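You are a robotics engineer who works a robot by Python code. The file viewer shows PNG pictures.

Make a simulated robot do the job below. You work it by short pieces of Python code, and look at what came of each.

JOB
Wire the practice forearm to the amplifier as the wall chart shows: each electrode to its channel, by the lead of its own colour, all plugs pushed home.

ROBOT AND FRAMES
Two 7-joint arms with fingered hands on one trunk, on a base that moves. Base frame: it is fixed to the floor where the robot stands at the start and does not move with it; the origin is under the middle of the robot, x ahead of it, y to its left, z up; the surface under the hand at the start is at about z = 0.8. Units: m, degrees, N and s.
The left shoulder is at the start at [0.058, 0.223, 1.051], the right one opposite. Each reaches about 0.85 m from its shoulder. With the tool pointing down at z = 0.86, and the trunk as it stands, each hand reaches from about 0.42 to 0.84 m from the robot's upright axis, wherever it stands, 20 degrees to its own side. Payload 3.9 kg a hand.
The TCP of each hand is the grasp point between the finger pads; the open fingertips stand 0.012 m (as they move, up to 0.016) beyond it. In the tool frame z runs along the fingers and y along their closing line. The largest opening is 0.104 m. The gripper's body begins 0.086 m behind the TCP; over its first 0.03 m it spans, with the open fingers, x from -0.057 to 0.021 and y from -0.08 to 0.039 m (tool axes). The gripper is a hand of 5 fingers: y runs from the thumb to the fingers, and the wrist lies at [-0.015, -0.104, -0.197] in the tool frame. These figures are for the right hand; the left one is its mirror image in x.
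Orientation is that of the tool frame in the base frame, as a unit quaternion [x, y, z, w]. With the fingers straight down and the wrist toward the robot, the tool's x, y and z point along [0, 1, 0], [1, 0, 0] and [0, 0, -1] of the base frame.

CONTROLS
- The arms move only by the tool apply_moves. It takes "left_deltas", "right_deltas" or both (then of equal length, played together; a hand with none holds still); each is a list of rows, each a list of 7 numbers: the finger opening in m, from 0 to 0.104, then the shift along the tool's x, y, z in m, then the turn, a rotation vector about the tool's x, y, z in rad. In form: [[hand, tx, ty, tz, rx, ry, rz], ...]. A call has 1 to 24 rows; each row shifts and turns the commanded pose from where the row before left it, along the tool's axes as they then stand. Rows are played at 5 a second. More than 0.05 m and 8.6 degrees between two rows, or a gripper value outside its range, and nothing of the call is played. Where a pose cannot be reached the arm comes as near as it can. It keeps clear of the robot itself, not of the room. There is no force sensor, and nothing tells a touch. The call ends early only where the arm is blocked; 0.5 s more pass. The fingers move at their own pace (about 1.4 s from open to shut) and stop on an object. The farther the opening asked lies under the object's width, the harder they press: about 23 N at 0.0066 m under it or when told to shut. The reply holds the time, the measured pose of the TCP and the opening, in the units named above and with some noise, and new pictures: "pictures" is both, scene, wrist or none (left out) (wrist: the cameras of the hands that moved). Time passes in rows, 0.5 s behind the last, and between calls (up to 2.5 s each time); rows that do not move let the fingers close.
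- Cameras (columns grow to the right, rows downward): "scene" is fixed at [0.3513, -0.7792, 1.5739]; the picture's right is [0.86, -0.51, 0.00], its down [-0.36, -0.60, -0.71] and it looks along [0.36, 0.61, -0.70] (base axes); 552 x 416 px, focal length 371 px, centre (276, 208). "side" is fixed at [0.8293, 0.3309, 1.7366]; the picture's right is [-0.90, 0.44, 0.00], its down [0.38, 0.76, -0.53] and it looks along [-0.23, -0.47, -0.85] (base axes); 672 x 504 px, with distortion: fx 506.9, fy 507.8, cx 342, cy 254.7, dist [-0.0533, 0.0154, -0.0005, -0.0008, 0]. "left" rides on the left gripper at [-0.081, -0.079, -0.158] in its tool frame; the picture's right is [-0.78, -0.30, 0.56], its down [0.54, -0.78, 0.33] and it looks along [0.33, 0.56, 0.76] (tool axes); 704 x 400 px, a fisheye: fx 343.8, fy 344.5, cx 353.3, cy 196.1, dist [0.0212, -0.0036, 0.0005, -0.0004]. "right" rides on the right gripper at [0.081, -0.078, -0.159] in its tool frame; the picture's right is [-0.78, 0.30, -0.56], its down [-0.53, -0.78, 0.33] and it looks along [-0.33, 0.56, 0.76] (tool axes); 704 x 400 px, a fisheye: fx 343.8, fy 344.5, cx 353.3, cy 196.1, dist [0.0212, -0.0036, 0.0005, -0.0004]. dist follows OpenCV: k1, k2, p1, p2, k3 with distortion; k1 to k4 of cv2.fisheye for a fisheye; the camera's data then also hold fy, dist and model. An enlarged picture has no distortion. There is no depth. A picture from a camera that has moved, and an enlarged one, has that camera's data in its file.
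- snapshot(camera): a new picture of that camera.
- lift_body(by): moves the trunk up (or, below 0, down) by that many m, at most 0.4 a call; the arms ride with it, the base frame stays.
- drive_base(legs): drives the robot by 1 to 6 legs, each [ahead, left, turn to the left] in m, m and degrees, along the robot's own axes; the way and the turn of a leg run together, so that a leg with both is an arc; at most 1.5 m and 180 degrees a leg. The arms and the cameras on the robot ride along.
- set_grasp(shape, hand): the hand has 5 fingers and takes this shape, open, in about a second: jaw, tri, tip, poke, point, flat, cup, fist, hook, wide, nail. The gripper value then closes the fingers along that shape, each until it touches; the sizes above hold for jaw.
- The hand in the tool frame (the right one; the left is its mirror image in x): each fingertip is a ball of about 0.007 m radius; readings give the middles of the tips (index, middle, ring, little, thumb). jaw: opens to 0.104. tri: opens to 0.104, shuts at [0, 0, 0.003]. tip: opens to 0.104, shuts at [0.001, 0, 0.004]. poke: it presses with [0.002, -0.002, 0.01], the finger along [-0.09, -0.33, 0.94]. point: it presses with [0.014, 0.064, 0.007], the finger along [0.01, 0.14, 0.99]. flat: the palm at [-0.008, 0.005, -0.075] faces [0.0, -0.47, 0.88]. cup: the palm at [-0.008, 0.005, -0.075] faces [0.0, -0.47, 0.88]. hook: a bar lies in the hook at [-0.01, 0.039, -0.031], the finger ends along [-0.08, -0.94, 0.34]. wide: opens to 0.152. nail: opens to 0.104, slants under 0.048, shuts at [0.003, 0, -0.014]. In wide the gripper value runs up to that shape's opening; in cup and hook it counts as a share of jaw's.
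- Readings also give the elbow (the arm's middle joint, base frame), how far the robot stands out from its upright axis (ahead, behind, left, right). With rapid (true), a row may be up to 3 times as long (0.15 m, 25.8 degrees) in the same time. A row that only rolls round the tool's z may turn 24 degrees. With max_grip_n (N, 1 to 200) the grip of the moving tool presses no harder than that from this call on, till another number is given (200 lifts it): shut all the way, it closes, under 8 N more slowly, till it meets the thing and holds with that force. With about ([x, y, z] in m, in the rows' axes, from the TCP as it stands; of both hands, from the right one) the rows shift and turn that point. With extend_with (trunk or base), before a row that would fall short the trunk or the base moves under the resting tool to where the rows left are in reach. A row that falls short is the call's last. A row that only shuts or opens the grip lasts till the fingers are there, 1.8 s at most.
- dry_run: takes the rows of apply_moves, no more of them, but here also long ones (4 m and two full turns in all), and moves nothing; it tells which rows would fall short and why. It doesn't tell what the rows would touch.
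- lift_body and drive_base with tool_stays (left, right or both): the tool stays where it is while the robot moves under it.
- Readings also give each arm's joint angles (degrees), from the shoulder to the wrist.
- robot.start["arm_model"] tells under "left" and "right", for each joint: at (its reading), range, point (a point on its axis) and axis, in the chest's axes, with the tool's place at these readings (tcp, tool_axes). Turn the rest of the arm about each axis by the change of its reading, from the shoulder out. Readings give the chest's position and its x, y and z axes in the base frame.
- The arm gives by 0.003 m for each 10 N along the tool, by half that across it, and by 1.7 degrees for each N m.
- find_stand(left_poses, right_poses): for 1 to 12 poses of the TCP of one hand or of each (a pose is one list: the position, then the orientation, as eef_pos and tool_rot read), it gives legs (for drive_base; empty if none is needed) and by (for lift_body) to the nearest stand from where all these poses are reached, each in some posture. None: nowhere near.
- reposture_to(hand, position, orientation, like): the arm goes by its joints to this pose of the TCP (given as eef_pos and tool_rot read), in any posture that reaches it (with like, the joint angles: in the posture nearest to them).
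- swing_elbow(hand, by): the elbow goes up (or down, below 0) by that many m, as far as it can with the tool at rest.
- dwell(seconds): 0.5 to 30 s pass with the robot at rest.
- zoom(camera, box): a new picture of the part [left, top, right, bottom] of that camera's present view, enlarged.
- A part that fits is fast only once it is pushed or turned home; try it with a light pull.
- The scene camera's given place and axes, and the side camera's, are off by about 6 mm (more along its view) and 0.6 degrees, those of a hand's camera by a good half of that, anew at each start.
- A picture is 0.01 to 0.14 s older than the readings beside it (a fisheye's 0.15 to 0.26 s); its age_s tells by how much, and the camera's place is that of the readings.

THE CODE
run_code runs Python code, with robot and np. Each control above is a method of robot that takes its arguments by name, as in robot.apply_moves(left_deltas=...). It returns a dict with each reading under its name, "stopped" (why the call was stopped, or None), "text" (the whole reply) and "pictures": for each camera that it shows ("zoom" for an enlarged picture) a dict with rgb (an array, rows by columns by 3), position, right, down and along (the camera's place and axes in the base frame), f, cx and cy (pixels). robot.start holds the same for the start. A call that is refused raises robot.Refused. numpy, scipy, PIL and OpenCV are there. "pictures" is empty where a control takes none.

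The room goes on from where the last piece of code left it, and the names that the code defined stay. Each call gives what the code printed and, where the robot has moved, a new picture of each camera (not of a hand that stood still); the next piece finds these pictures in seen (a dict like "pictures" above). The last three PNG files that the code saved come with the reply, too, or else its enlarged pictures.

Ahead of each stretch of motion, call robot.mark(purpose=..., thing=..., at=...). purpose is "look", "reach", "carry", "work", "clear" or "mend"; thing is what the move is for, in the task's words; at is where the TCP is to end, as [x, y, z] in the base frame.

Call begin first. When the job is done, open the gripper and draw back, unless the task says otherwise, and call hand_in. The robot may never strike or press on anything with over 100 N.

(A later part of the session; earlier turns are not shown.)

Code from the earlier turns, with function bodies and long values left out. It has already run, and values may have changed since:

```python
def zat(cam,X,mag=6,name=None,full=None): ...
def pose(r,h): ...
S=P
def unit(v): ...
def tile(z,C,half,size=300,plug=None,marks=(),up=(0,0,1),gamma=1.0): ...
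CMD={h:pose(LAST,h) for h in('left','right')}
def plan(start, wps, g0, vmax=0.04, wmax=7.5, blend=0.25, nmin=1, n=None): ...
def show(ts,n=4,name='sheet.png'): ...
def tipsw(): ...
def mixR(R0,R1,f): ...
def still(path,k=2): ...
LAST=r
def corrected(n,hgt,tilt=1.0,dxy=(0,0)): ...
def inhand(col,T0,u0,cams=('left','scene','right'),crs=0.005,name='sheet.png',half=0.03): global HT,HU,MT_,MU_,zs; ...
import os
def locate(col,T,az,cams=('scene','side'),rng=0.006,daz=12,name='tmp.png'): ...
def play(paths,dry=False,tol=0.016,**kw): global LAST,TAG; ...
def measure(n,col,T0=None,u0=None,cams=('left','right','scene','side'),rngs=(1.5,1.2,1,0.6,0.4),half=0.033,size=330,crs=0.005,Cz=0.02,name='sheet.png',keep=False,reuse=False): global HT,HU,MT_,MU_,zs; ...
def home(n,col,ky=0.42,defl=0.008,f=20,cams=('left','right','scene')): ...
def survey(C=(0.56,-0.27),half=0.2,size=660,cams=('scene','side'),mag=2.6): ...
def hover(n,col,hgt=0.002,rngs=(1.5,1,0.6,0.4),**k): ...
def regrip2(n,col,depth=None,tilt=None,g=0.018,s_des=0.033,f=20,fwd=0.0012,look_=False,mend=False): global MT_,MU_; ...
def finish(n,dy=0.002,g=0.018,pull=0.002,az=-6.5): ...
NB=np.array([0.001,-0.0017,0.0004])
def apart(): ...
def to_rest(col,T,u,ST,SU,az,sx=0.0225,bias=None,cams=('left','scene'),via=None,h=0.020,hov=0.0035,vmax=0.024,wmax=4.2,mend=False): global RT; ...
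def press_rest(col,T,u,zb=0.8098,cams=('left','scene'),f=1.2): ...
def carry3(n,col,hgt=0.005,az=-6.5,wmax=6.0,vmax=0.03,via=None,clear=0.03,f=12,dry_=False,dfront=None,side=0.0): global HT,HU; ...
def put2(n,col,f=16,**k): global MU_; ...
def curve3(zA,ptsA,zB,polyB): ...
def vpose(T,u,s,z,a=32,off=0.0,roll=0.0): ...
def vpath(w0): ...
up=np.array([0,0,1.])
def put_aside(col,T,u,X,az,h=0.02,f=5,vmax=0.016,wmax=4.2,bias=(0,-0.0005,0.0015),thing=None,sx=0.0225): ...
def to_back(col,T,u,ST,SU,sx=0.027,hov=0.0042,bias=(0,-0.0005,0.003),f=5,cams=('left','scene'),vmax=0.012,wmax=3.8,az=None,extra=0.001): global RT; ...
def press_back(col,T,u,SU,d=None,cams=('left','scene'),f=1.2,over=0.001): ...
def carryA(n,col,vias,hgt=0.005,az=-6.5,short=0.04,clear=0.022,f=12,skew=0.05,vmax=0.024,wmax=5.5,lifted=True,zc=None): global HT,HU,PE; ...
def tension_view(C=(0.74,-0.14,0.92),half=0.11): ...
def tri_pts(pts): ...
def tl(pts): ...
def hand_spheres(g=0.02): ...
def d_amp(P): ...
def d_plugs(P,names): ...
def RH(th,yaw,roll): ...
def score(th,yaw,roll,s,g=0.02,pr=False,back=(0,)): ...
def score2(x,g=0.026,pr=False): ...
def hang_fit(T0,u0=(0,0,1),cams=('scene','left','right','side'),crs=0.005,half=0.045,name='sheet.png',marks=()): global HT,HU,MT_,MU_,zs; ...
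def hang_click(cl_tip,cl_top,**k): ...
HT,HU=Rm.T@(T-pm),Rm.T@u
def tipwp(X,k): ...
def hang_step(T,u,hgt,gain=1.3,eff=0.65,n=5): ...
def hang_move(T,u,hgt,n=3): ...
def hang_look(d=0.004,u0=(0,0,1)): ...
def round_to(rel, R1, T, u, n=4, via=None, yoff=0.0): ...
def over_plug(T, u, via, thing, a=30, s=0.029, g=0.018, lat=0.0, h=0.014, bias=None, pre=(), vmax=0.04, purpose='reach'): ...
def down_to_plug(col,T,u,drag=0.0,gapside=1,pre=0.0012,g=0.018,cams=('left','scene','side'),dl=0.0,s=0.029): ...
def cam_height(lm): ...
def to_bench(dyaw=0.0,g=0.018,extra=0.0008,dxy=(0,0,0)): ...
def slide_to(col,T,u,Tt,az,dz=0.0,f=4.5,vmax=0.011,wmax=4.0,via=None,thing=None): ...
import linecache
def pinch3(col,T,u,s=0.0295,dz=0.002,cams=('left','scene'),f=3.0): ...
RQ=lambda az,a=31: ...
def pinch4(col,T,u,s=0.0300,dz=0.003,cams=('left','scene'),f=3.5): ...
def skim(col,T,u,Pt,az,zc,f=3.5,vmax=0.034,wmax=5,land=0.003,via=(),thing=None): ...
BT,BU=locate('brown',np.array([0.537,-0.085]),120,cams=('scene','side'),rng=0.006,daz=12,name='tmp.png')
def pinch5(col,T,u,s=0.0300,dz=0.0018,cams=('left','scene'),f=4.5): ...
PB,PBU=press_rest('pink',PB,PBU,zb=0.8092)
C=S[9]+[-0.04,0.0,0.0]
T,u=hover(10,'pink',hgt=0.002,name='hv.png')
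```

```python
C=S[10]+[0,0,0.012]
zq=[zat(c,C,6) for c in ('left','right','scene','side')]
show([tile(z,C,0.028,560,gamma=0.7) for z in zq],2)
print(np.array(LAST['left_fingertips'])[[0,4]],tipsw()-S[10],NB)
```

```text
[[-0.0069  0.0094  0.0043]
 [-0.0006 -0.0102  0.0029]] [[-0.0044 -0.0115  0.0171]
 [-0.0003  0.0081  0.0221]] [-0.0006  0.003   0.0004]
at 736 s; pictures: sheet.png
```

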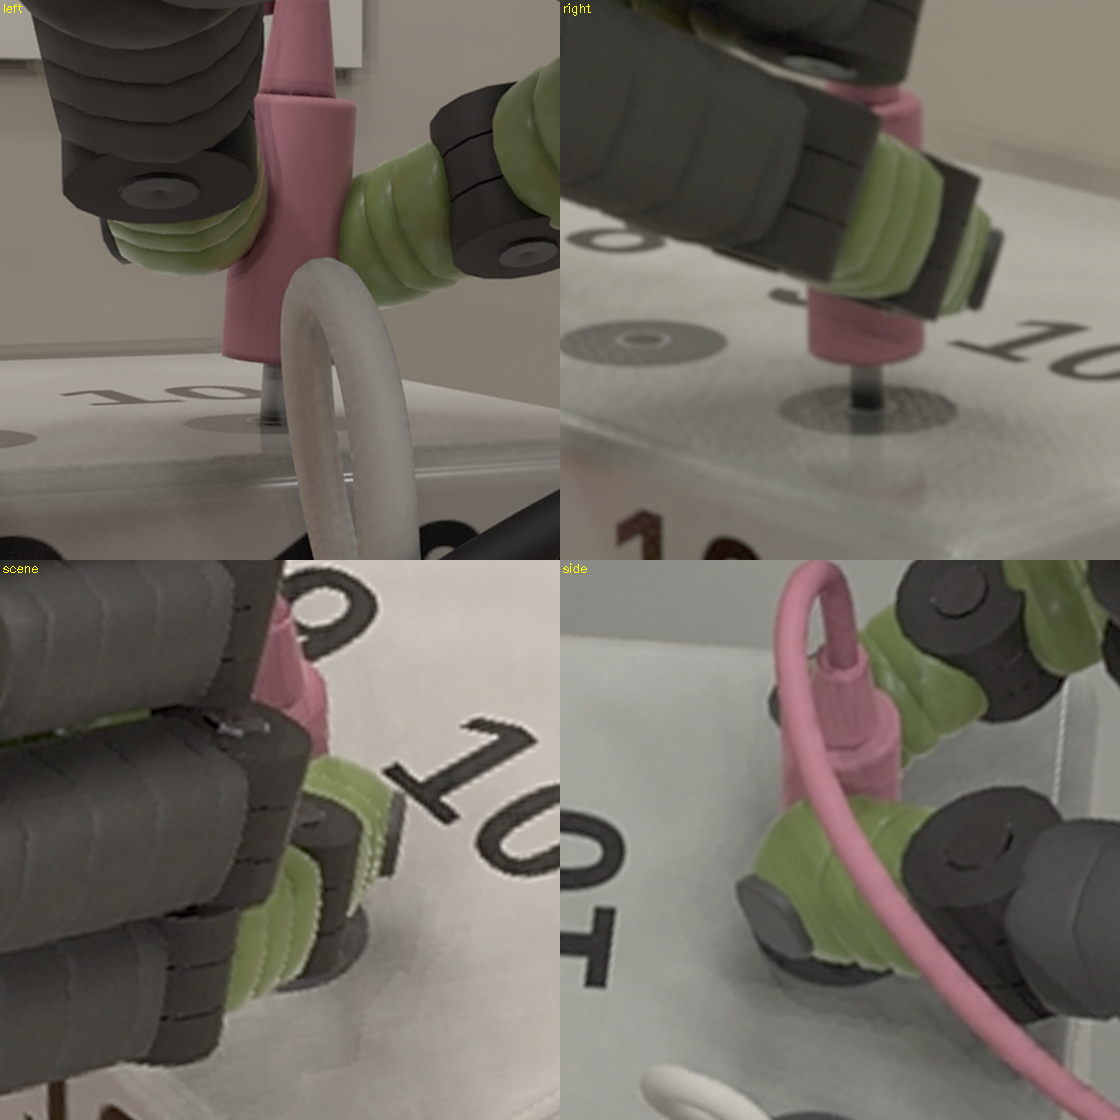

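```python
sh=np.array([0.0005,0.0032,-0.0006]); CMD['left']=(CMD['left'][0]+sh,CMD['left'][1]); NB=np.array([-0.0012,-0.001,0.0008])
MT_=S[10]+[0,0,-0.008]; MU_=unit([-0.03,-0.03,1])
ap=regrip2(10,'pink',look_=True)
```

```text
shift [-0.4  1.1  2.3] unload [-0.9 -3.4  2.1]
left t 738.9 p [ 0.8109 -0.3241  0.9554] err mm [-0.1 -2.5  1.1] deg [ 0.38 -0.72 -0.1 ] gap 0.0073 q [  72   18  -71   66 -129   23  127] elbow [0.47 0.04 1.05]
[-0.0012  0.0095  0.0042] [ 0.0004 -0.0108  0.0023] apart 20.5
L [1.3 1.7 2.5] 0.18 0.18 NO | R [ 0.1 -0.3 -0.3] 0.27 0.24  | 
inliers [[10, 9, 7, 4], [10, 15, 8, 0], [2, 5, 1, 3], [9, 5, 4, 4]] voff [0.38, 0.16, 0.01, 0.01]
in hand lean 30.0 skew 5.2 pinch at 33.2 out 1.1 | TIP-HOLE mm [ 0.54  0.18 -7.83] tilt deg [-2.  -1.8] tool-CMD [-2.3 -1.3  1.1]
at 739 s; pictures: scene, left, side, re.png
```

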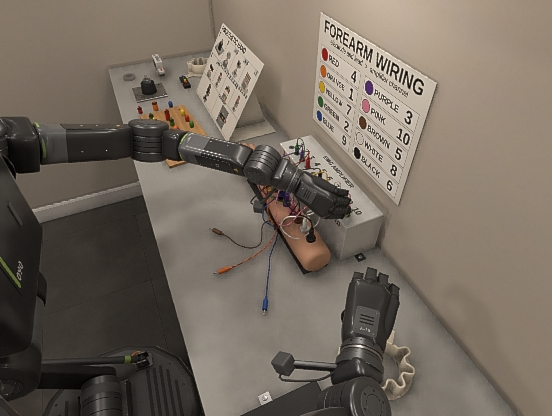

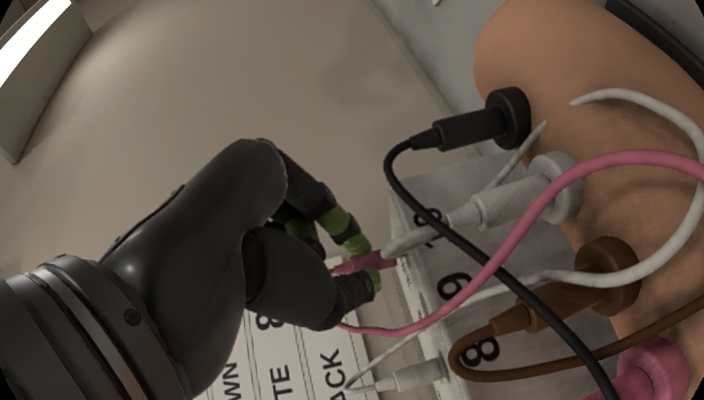

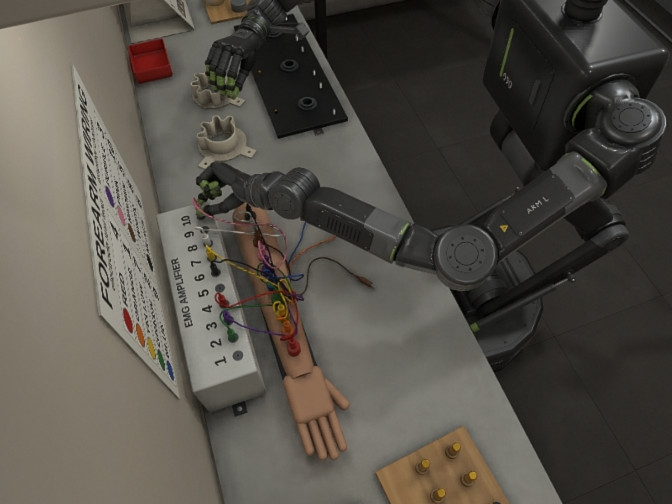

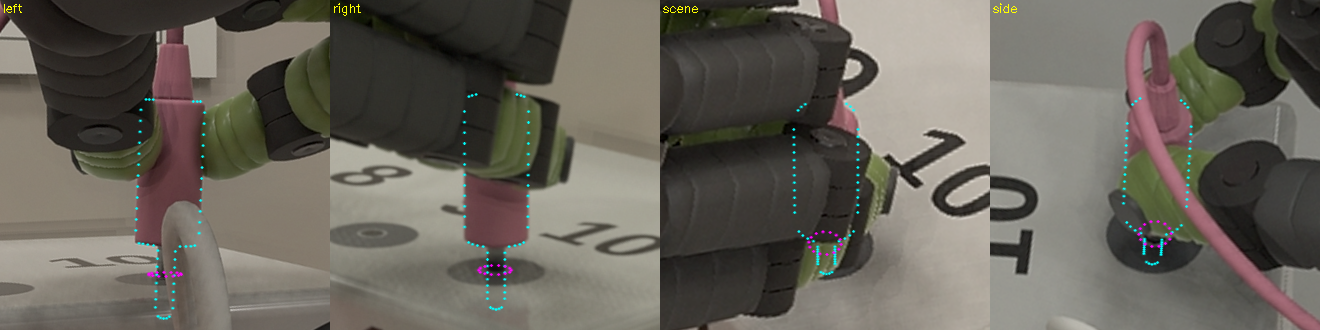

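```python
MT_=S[10]+[0,0,-0.0078]; MU_=unit(MU_*[0.9,0.8,1]); home(10,'pink',defl=0.0105)
```

```text
left t 740.6 p [ 0.8104 -0.3226  0.9478] err mm [-1.5 -6.1 10.9] deg [-0.21 -1.36 -0.27] gap 0.0067 q [  71   18  -71   65 -128   21  126] elbow [0.46 0.04 1.05]
D 17.4 [-0.0012, 0.0095, 0.0042] [0.0016, -0.0105, 0.002]
at 741 s; pictures: scene, left, side, sheet.png
```

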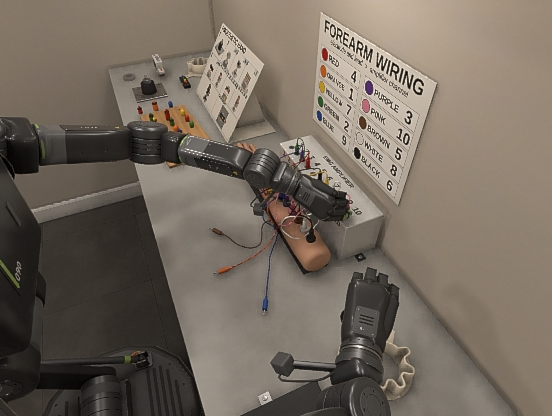

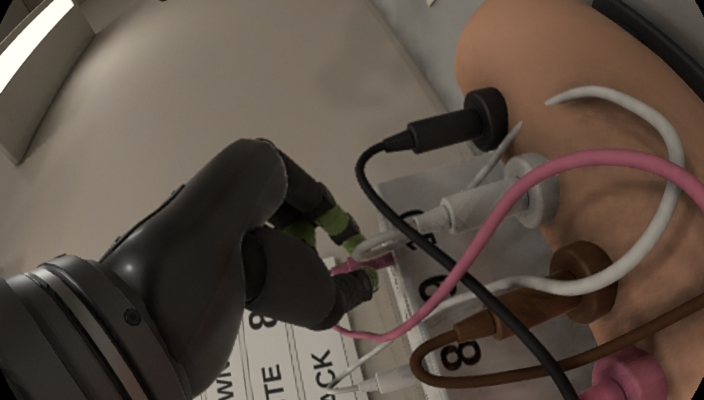

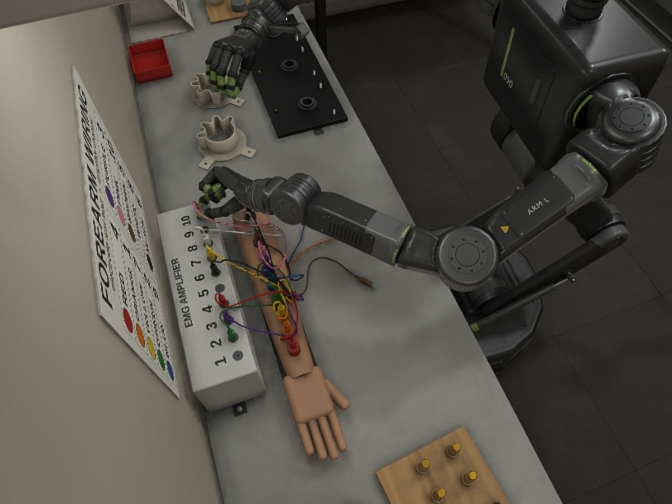

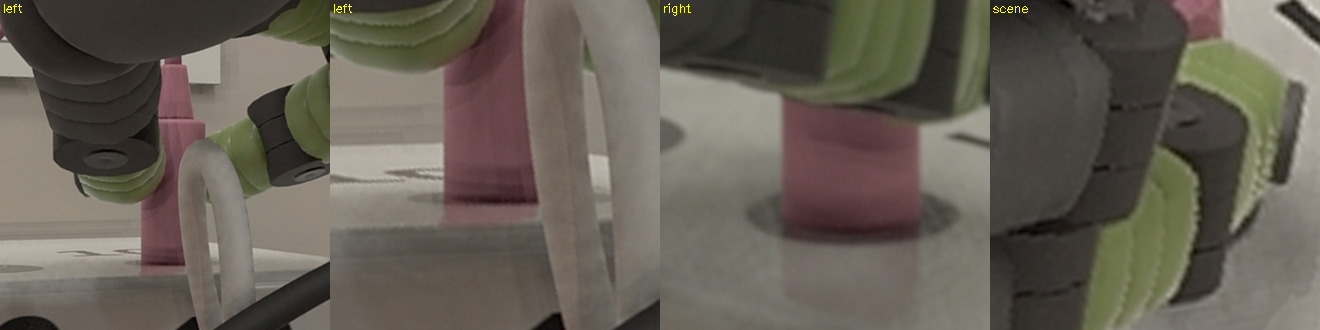

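```python
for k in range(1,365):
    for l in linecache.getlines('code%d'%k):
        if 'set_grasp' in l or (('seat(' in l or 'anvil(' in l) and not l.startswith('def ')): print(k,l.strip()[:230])
survey(np.array([0.60,-0.24,0.805]),0.2); os.rename('sheet.png','sv.png')
C=np.array([0.70,-0.17,0.86]); show([tile(zat(c,C,4),C,0.09,660,gamma=0.7) for c in ('scene','right')],2)
```

```text
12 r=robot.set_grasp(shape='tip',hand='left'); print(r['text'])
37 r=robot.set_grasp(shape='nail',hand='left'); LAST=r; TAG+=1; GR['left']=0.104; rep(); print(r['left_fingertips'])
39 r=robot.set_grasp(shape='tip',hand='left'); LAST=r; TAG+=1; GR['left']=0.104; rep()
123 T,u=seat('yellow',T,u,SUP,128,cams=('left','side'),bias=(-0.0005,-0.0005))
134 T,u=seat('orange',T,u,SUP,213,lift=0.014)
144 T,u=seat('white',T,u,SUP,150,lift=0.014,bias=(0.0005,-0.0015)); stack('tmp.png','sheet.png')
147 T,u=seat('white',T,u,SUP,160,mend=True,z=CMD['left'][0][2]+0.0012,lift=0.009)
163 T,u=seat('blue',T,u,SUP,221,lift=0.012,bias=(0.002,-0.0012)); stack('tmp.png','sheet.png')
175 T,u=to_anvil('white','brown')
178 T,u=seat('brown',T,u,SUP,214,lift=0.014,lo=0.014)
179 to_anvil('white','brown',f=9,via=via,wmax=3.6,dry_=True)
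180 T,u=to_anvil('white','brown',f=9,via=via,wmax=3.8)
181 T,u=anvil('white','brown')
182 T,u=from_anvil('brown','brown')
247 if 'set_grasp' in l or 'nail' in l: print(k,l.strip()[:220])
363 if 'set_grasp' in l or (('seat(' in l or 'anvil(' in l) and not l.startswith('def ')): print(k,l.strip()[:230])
at 741 s; pictures: sv.png, sheet.png
```

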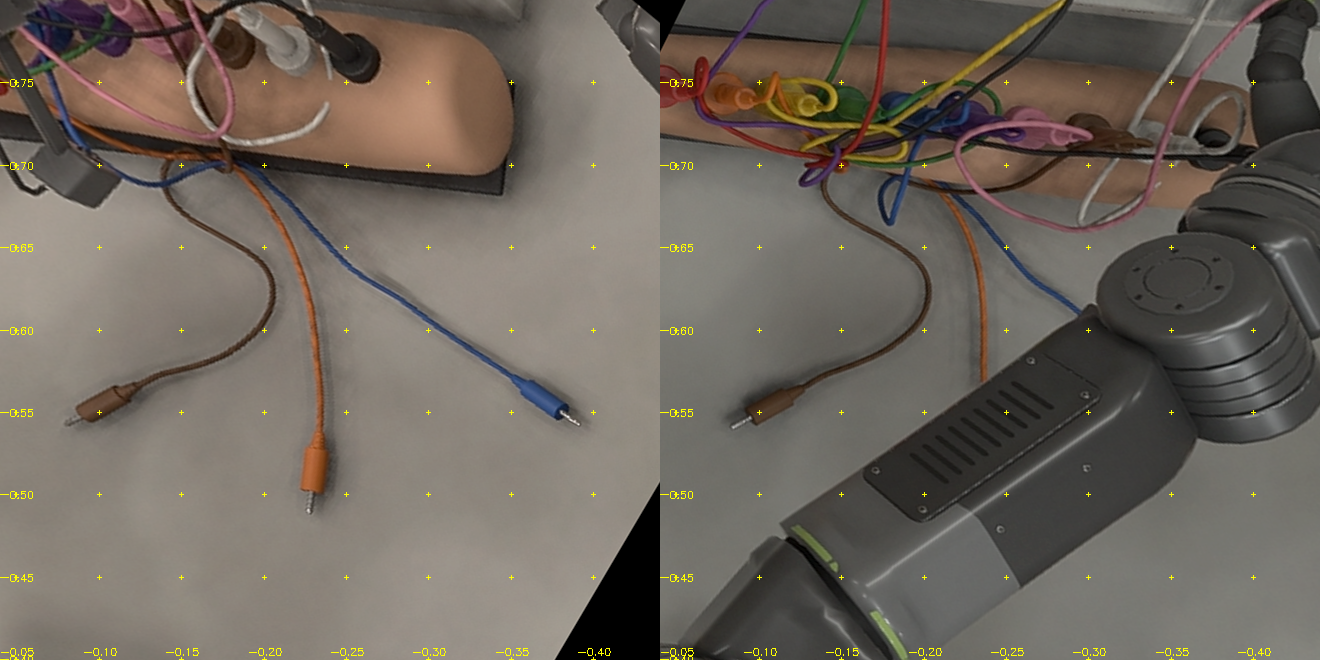

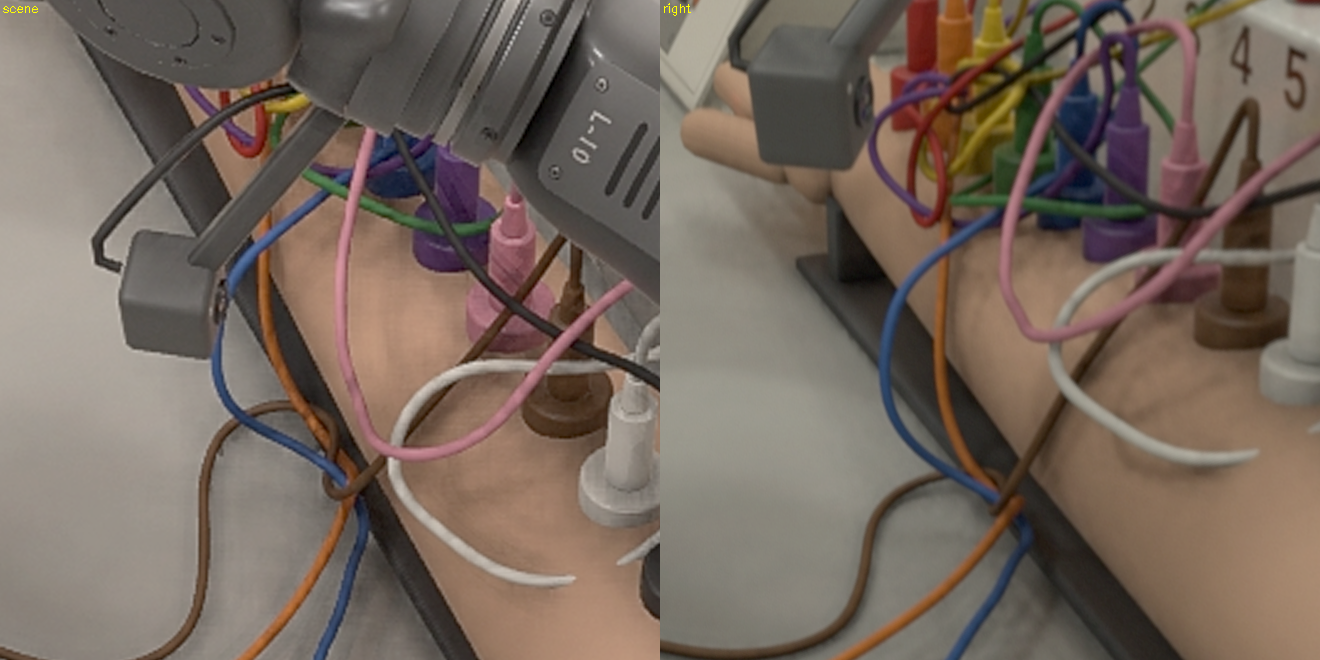

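```python
OT,OU=locate('orange',np.array([0.487,-0.229]),170,cams=('scene',),rng=0.006,daz=12,name='tmp.png'); os.remove('tmp.png')
w0=finish(10,dy=0.004)
over_plug(OT,OU,[(w0[0],w0[1]),((0.70,-0.30,0.995),0.1),((0.575,-0.25,0.93),0.65)],'orange plug',a=31,bias=(0.0015,-0.001,0.0005),s=0.030)
show([tile(zat(c,S[k],6),S[k]+[0,0,0.012],0.024,330,gamma=0.7) for c,k in (('right',10),('scene',10),('right',8),('scene',8))],4)
```

```text
lying orange tip [ 0.4879 -0.2295  0.8055] az 173.0 score 0.94 [[23, 14, 9, 4]] [0.0]
left t 742.3 p [ 0.8116 -0.322   0.9482] err mm [-0.3 -1.5  1. ] deg [ 0.42 -0.72  0.06] gap 0.016 q [  72   18  -72   66 -129   22  127] elbow [0.46 0.05 1.05]
DRY 18 every row is in reach
left fingertips at the last pose, as now bent (base frame): [[0.514, -0.249, 0.803], [0.557, -0.24, 0.853], [0.574, -0.239, 0.85], [0.587, -0.239, 0.848], [0.518, -0.218, 0.806]]
left t 746.3 p [ 0.5198 -0.2331  0.8242] err mm [ 1.3 -0.1 -0.8] deg [ 0.44 -0.63  0.14] gap 0.0173 q [ 62  22 -66  71 -77  83 144] elbow [0.44 0.07 1.01]
tips [0.8201 0.8229] lateral [ 14.6 -16.7] along [29.  30.7]
at 746 s; pictures: scene, left, side, sheet.png
```

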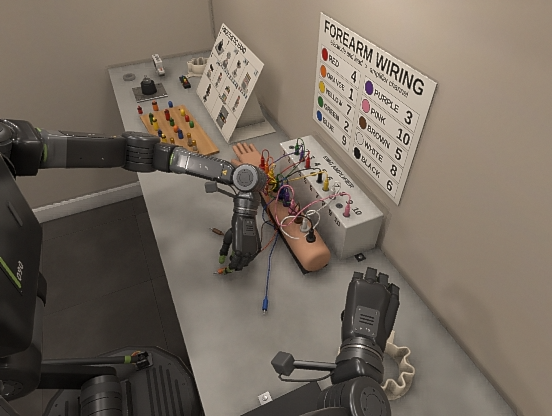

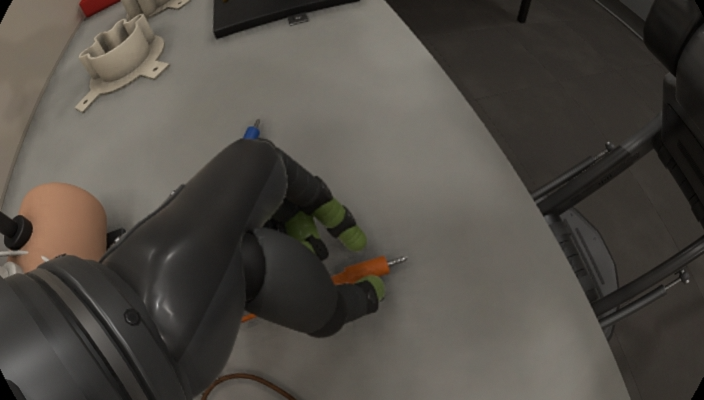

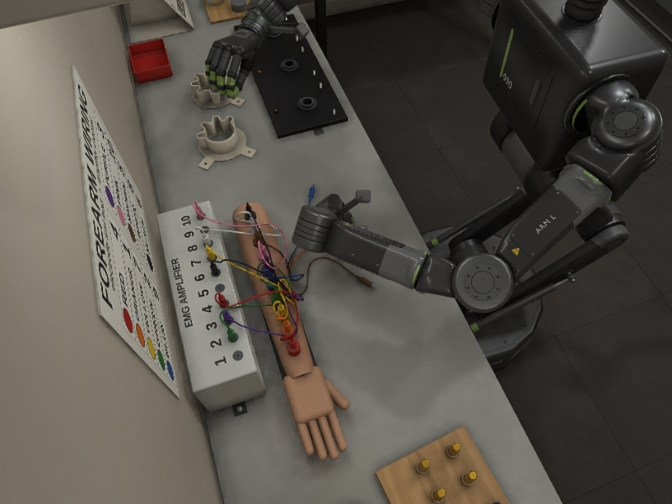

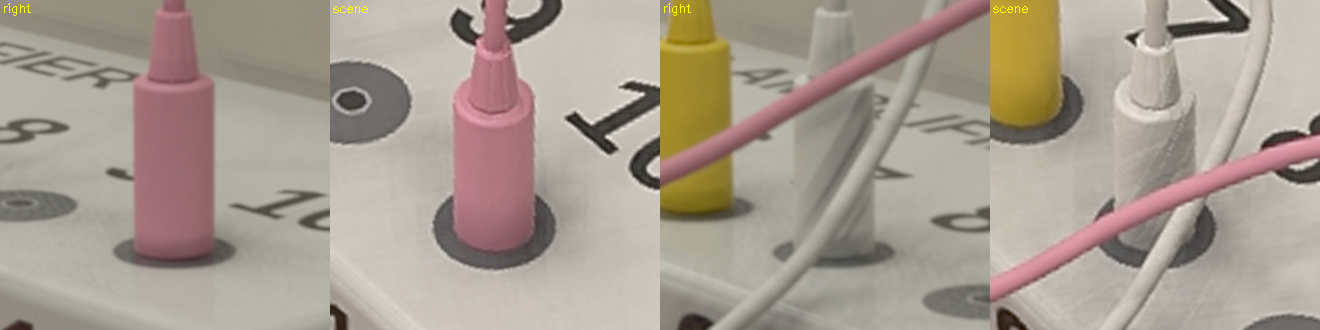

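```python
BT,BU=locate('brown',BT,118,cams=('scene','side'),rng=0.008,daz=14,name='b.png')
OT,OU=down_to_plug('orange',OT,OU,cams=('left','scene'),pre=0.0008,s=0.0305)
os.rename('sheet.png','d.png')
OT,OU=pinch5('orange',OT,OU)
```

```text
lying brown tip [ 0.5415 -0.0813  0.8054] az 118.6 score 1.60 [[24, 7, 9, 5], [16, 10, 6, 0]] [0.0, 0.0]
left t 747.6 p [ 0.5199 -0.2354  0.8112] err mm [ 0.9 -1.3 -0.2] deg [ 0.44 -0.63  0.14] gap 0.0205 q [ 61  22 -67  69 -77  83 142] elbow [0.44 0.07 1.  ]
[-0.0015, 0.015, 0.0022] [0.0, -0.0163, 0.0027] [0.8091 0.8099]
lying orange tip [ 0.4878 -0.229   0.8051] az 172.6 score 1.59 [[20, 9, 11, 5], [21, 7, 8, 4]] [1.5, 0.1]
lateral [ 17.3 -14. ] along [30.4 31.1] 
left t 749.4 p [ 0.5198 -0.2332  0.8116] err mm [ 1.4 -0.6  2. ] deg [ 0.19 -0.61  0.09] gap 0.0127 q [ 61  22 -67  69 -77  82 142] elbow [0.44 0.08 1.  ]
[-0.001, 0.0112, 0.0033] [0.0005, -0.0111, 0.002]
[[14, 9, 10, 5], [16, 12, 8, 4]] T [ 0.488  -0.2299  0.8053] az 172.7 pinch at 29.7 off [ 1.6 -0.5  2.7] apart 22.4 z [0.8086 0.8103]
at 749 s; pictures: scene, left, side, b.png, d.png, sheet.png
```

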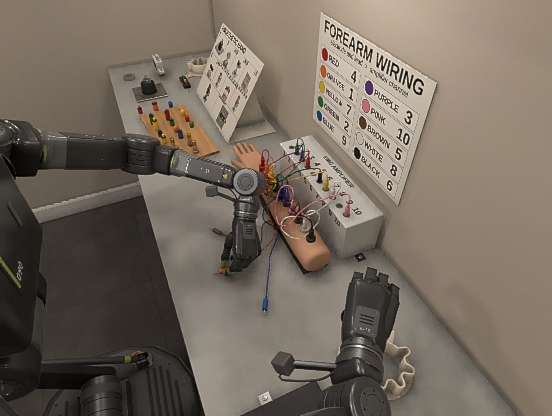

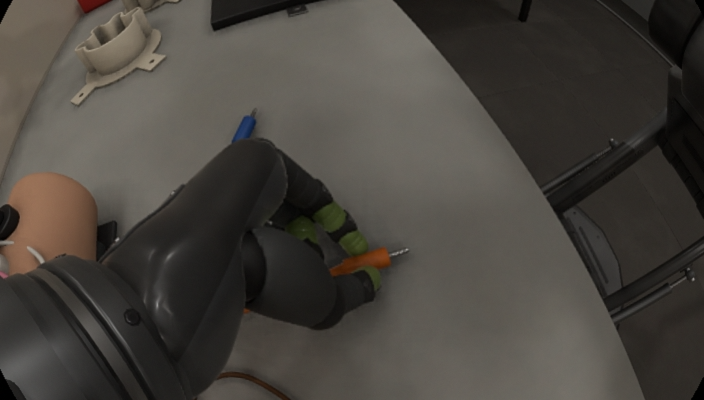

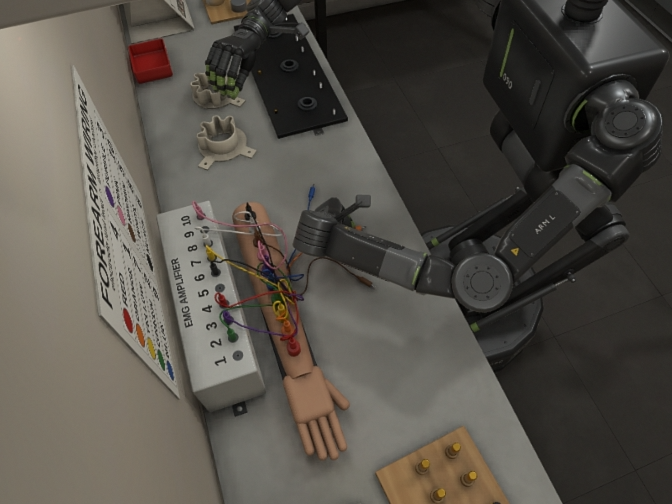

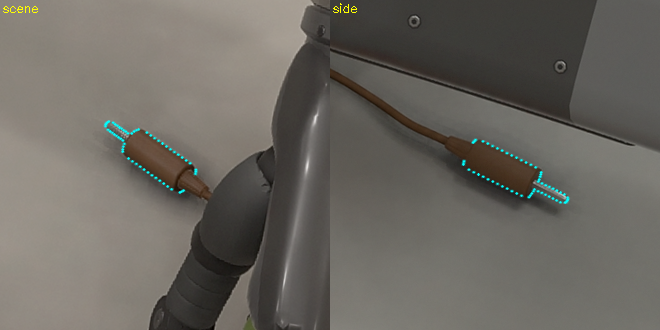

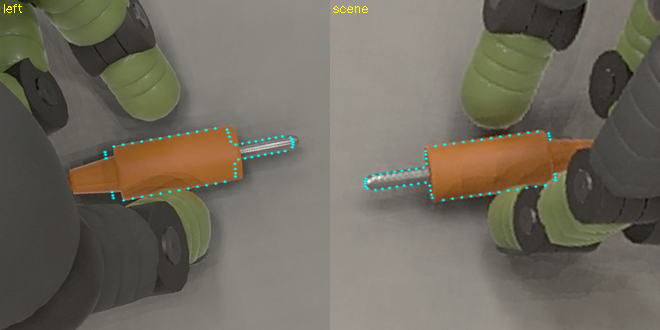

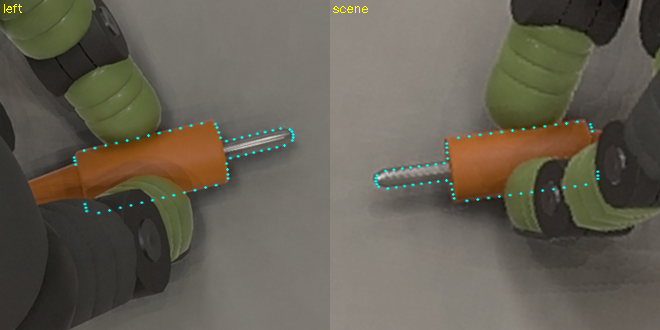

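```python
p0,R0=CMD['left']
OT,OU=to_rest('orange',OT,OU,BT,BU,184,sx=0.0235,h=0.034,hov=0.0055,vmax=0.025,wmax=5.5,f=4.2,bias=(0.0015,-0.0005,0.0),pre=[(p0+up*0.0015,R0,0.0)])
os.rename('sheet.png','d.png')
C=BT+BU*0.025; show([tile(zat(c,C,6 if c!='left' else 3),C,0.045,440,gamma=0.7,plug=(BT,BU)) for c in ('left','scene','side')],3)
```

```text
left t 752.7 p [ 0.5335 -0.103   0.8229] err mm [ 0.3 -1.   1.2] deg [ 0.2  -0.23 -0.31] gap 0.0101 q [ 55  48 -61  94 -82  71 144] elbow [0.39 0.22 1.02]
[[14, 6, 11, 5], [11, 16, 8, 5]] voff [0.1, 0.0]
in hand [-23.2  -2.1  23. ] [ 0.848  0.083 -0.523] lean 31.7 pinch at 30.0 off [2.4 0.7 4.1] tips apart 21.9
relief off target [ 0.  -1.4  4.6] pitch 15.3 az 179.0
at 753 s; pictures: scene, left, side, d.png, sheet.png
```

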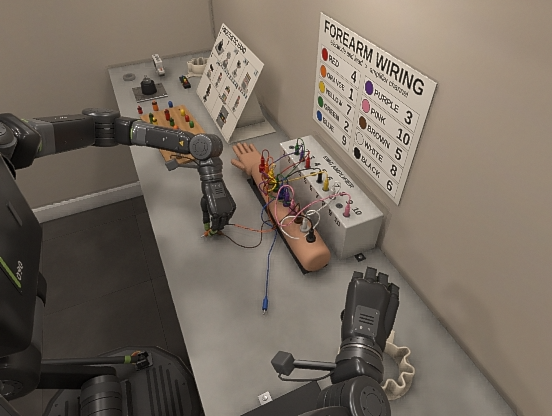

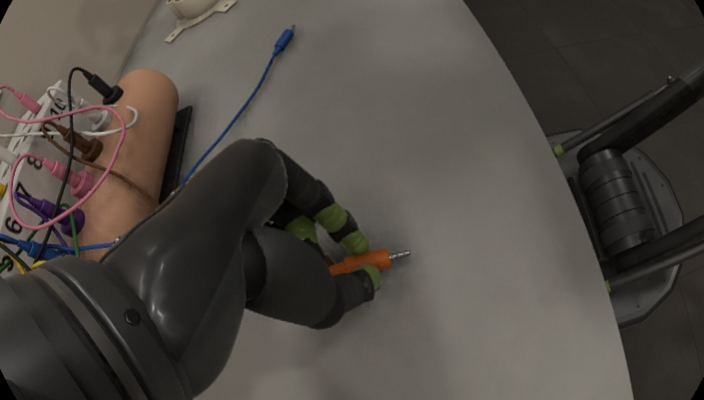

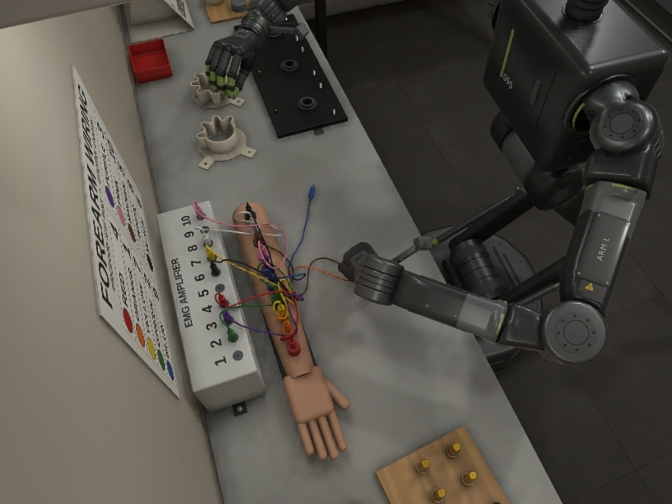

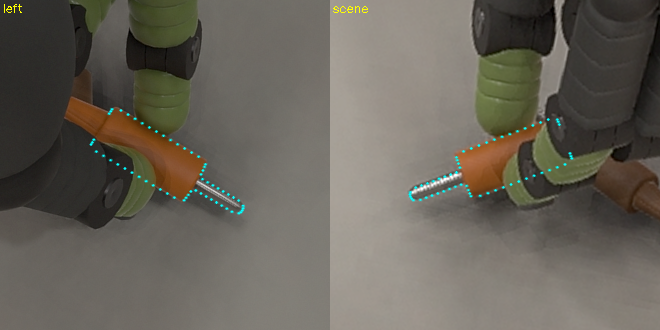

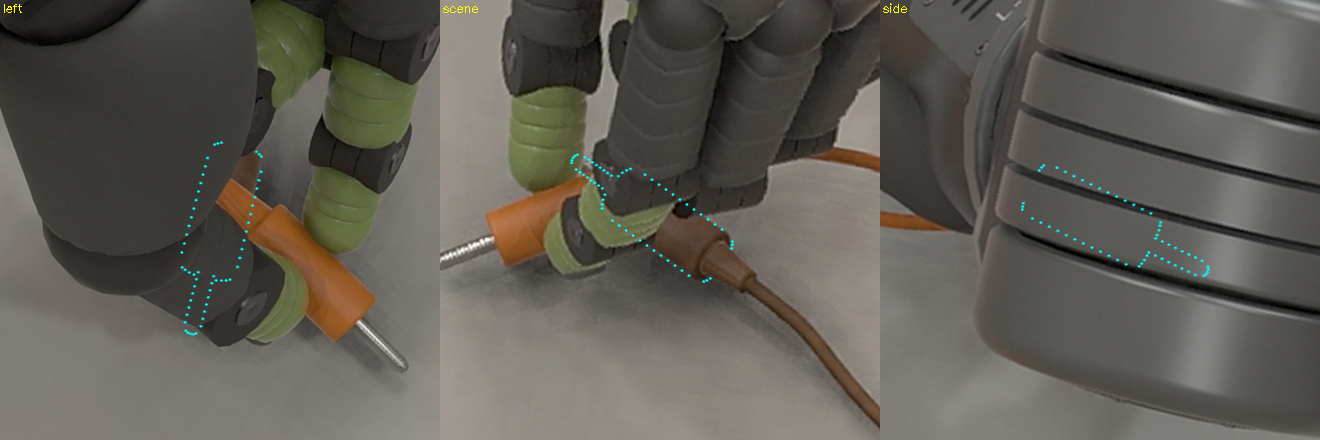

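```python
OT,OU=inhand('orange',OT,OU,cams=('left','scene'),crs=0.002,half=0.04,name='d.png')
OT,OU=press_rest('orange',OT,OU,zb=0.8092)
```

```text
[[14, 6, 11, 5], [12, 16, 8, 4]] voff [0.1, 0.0]
in hand [-23.2  -2.1  23. ] [ 0.849  0.083 -0.522] lean 31.6 pinch at 30.0 off [2.5 0.7 4.1] tips apart 21.9
down 11.5
left t 754.1 p [ 0.5354 -0.1038  0.814 ] err mm [ 2.2 -2.8  3.8] deg [-0.03 -0.24 -0.28] gap 0.0084 q [ 54  48 -62  93 -82  70 143] elbow [0.38 0.21 1.02]
[-0.0011, 0.0122, 0.0037] [-0.0009, -0.0118, 0.0034] z [0.8102 0.8116]
[[15, 8, 11, 4], [10, 11, 8, 4]] voff [1.3, 0.0]
in hand [-25.1  -3.   17.5] [ 0.866  0.093 -0.491] lean 29.6 pinch at 28.1 off [ 0.2 -0.6  0.2] tips apart 24.0
pitch 13.2, heights [5.1, 8.7, 12.4]
at 754 s; pictures: scene, left, side, d.png, sheet.png
```

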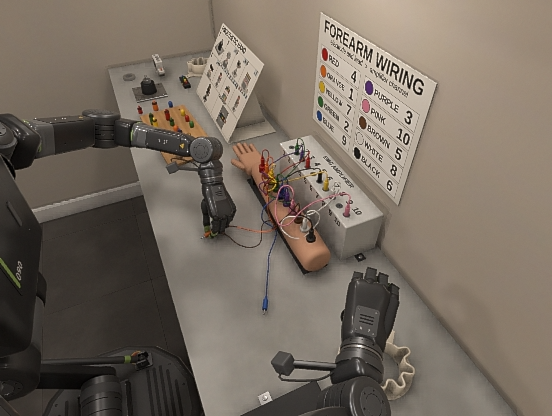

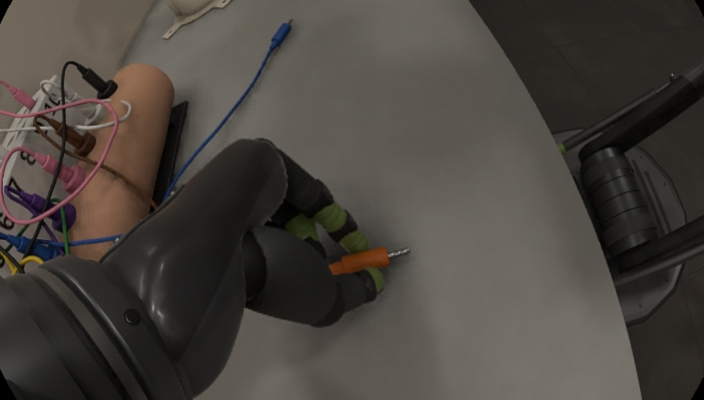

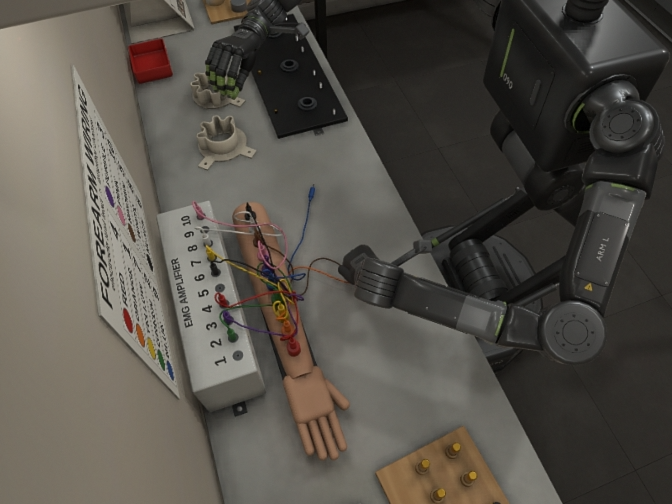

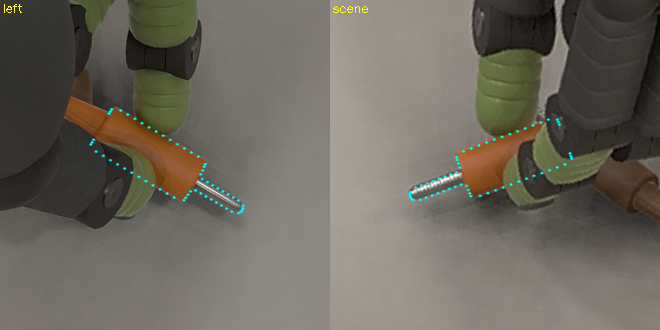

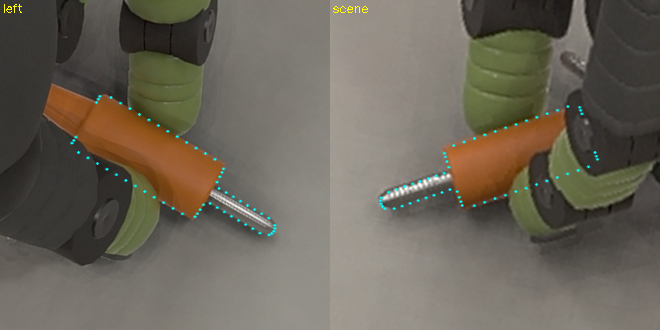

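```python
carryA(1,'orange',[((0.565,-0.065,0.895),0.38),((0.655,-0.008,0.99),0.85)],short=0.115,clear=0.042,lifted=False,vmax=0.024,wmax=5.5,f=14)
p,R=pose(LAST,'left'); OT,OU=inhand('orange',p+R@HT,R@HU,cams=('left','scene','right'),crs=0.005,name='in.png')
C=np.array([0.72,-0.10,0.90])
show([tile(zat(c,C,3.0),C,0.135,660,gamma=0.8) for c in ('scene','right')],2)
```

```text
DRY 22 every row is in reach
left fingertips at the last pose, as now bent (base frame): [[0.847, -0.032, 0.934], [0.807, -0.01, 0.967], [0.808, -0.007, 0.986], [0.809, -0.005, 0.998], [0.849, -0.008, 0.933]]
left t 758.5 p [ 0.731  -0.0067  1.0062] err mm [-0.3 -2.3  1.3] deg [ 0.04 -0.52 -0.29] gap 0.0091 q [ 50  66 -43 100 -84  32  88] elbow [0.32 0.28 1.07]
20 [-0.0008, 0.0116, 0.0047] [-0.0013, -0.0094, 0.003]
[[12, 15, 11, 5], [6, 15, 4, 5], [6, 12, 8, 2]] voff [0.6, 0.1, 1.8]
in hand [-24.2  -1.6  18.6] [ 0.873  0.097 -0.478] lean 28.7 pinch at 27.6 off [ 0.9 -0.   1.6] tips apart 21.1
at 759 s; pictures: scene, left, side, in.png, sheet.png
```

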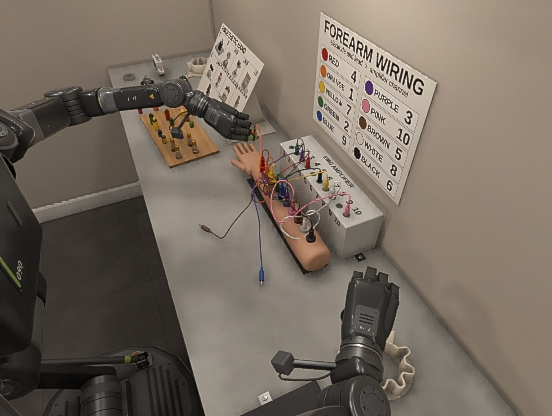

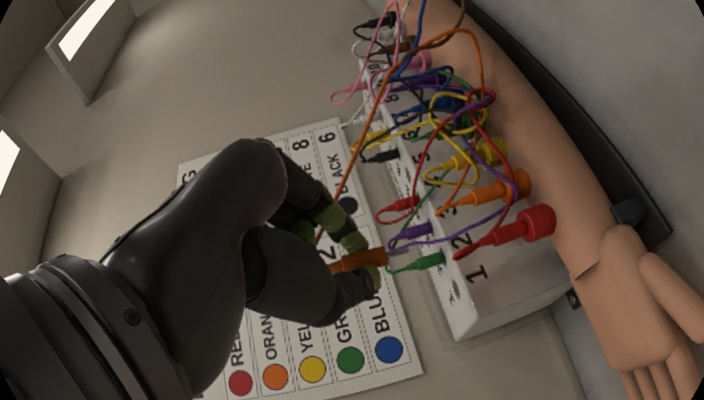

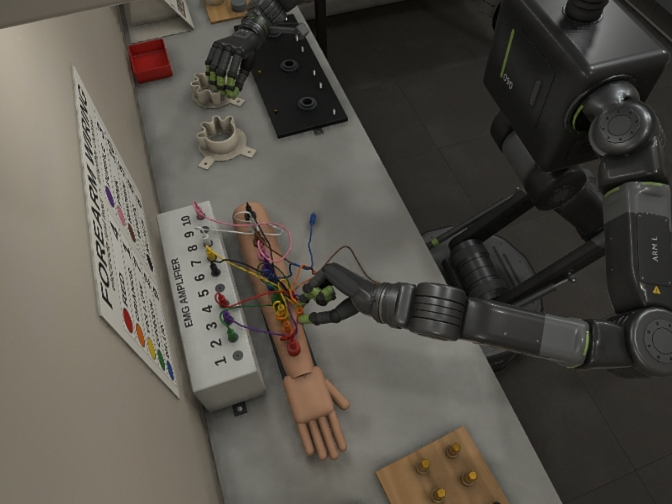

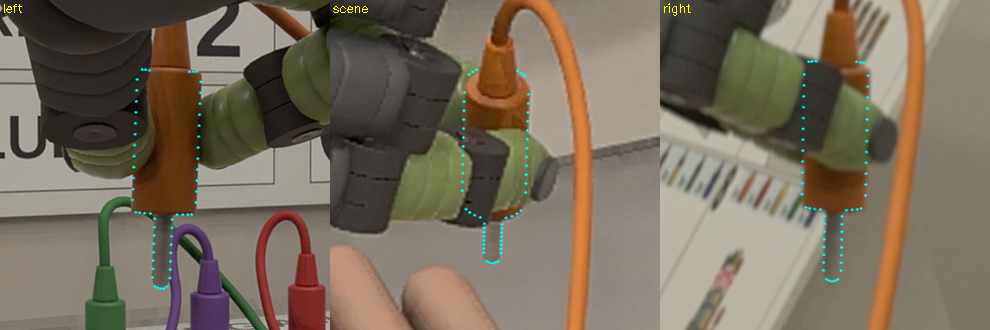

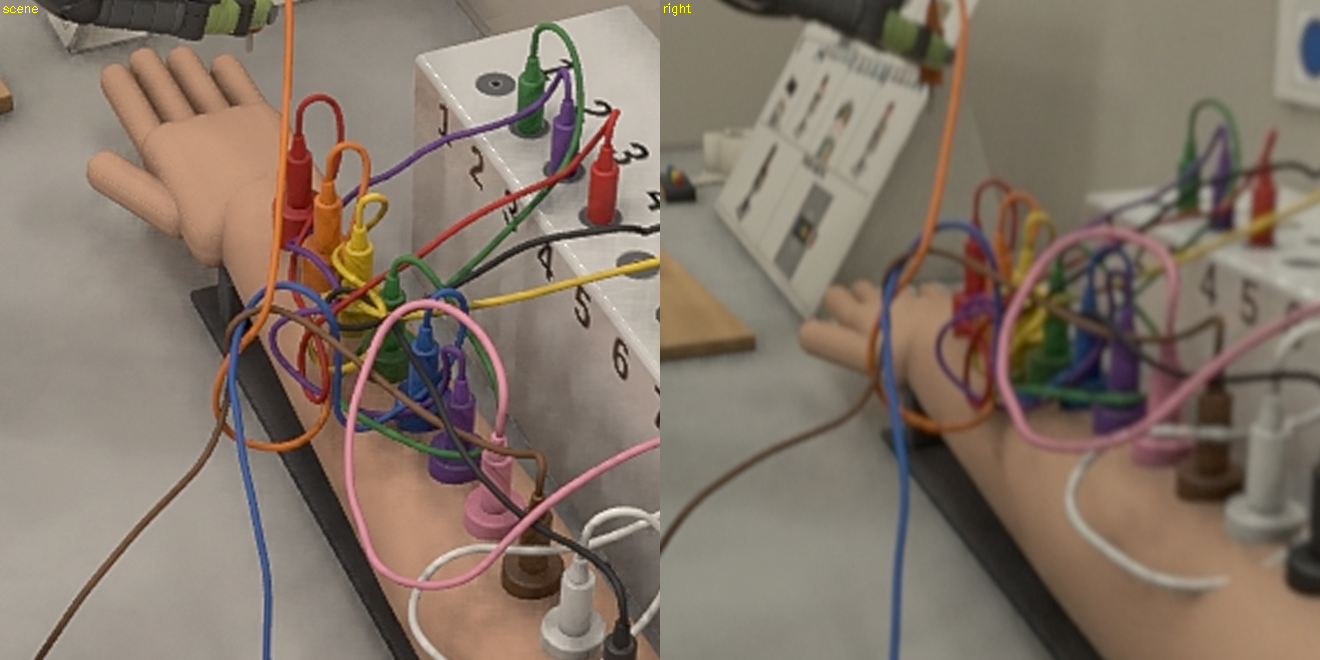

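```python
print('tip-hole',((MT_-S[1])*1000).round(1),np.degrees(MU_[:2]).round(1))
p1,R1=corrected(1,0.004,tilt=0.7); p0,R0=CMD['left']
play({'left':still(plan((p0,R0),[(p0+(p1-p0)*[0.5,0.5,0.25],mixR(R0,R1,0.5)),(p0+(p1-p0)*[0.85,0.85,0.6],R1),(p1,R1)],0.0,vmax=0.02,wmax=5),1)},hold=True)
print(LAST['left_fingertips'][0],LAST['left_fingertips'][4])
T,u=measure(1,'orange',crs=0.004,name='in.png')
C=np.array([0.76,-0.08,0.92])
show([tile(zat(c,C,3.0),C,0.135,660,gamma=0.8) for c in ('scene','right')],2)
```

```text
tip-hole [-115.2   12.5   47.9] [ 0.  -2.7]
left t 761.1 p [ 0.8466 -0.0176  0.9631] err mm [ 0.1 -1.7  2.2] deg [ 0.55 -0.58 -0.01] gap 0.01 q [ 58  44 -42  66 -76  41  63] elbow [0.4  0.19 1.03]
[-0.0008, 0.0116, 0.0047] [0.0, -0.011, 0.0023]
L [-0.   0.2 -1. ] 0.32 0.30 NO | R [-1.4  0.8 -0.6] 0.32 0.32 NO | 
inliers [[15, 16, 12, 5], [5, 4, 0, 2], [5, 9, 5, 2], [15, 8, 5, 1]] voff [0.66, 0.51, 0.03, 0.02]
in hand lean 29.6 skew 7.3 pinch at 27.8 out 0.3 | TIP-HOLE mm [1.49 1.31 4.33] tilt deg [-1.2 -3.2] tool-CMD [-0.3 -1.5  1.3]
at 765 s; pictures: scene, left, side, in.png, sheet.png
```

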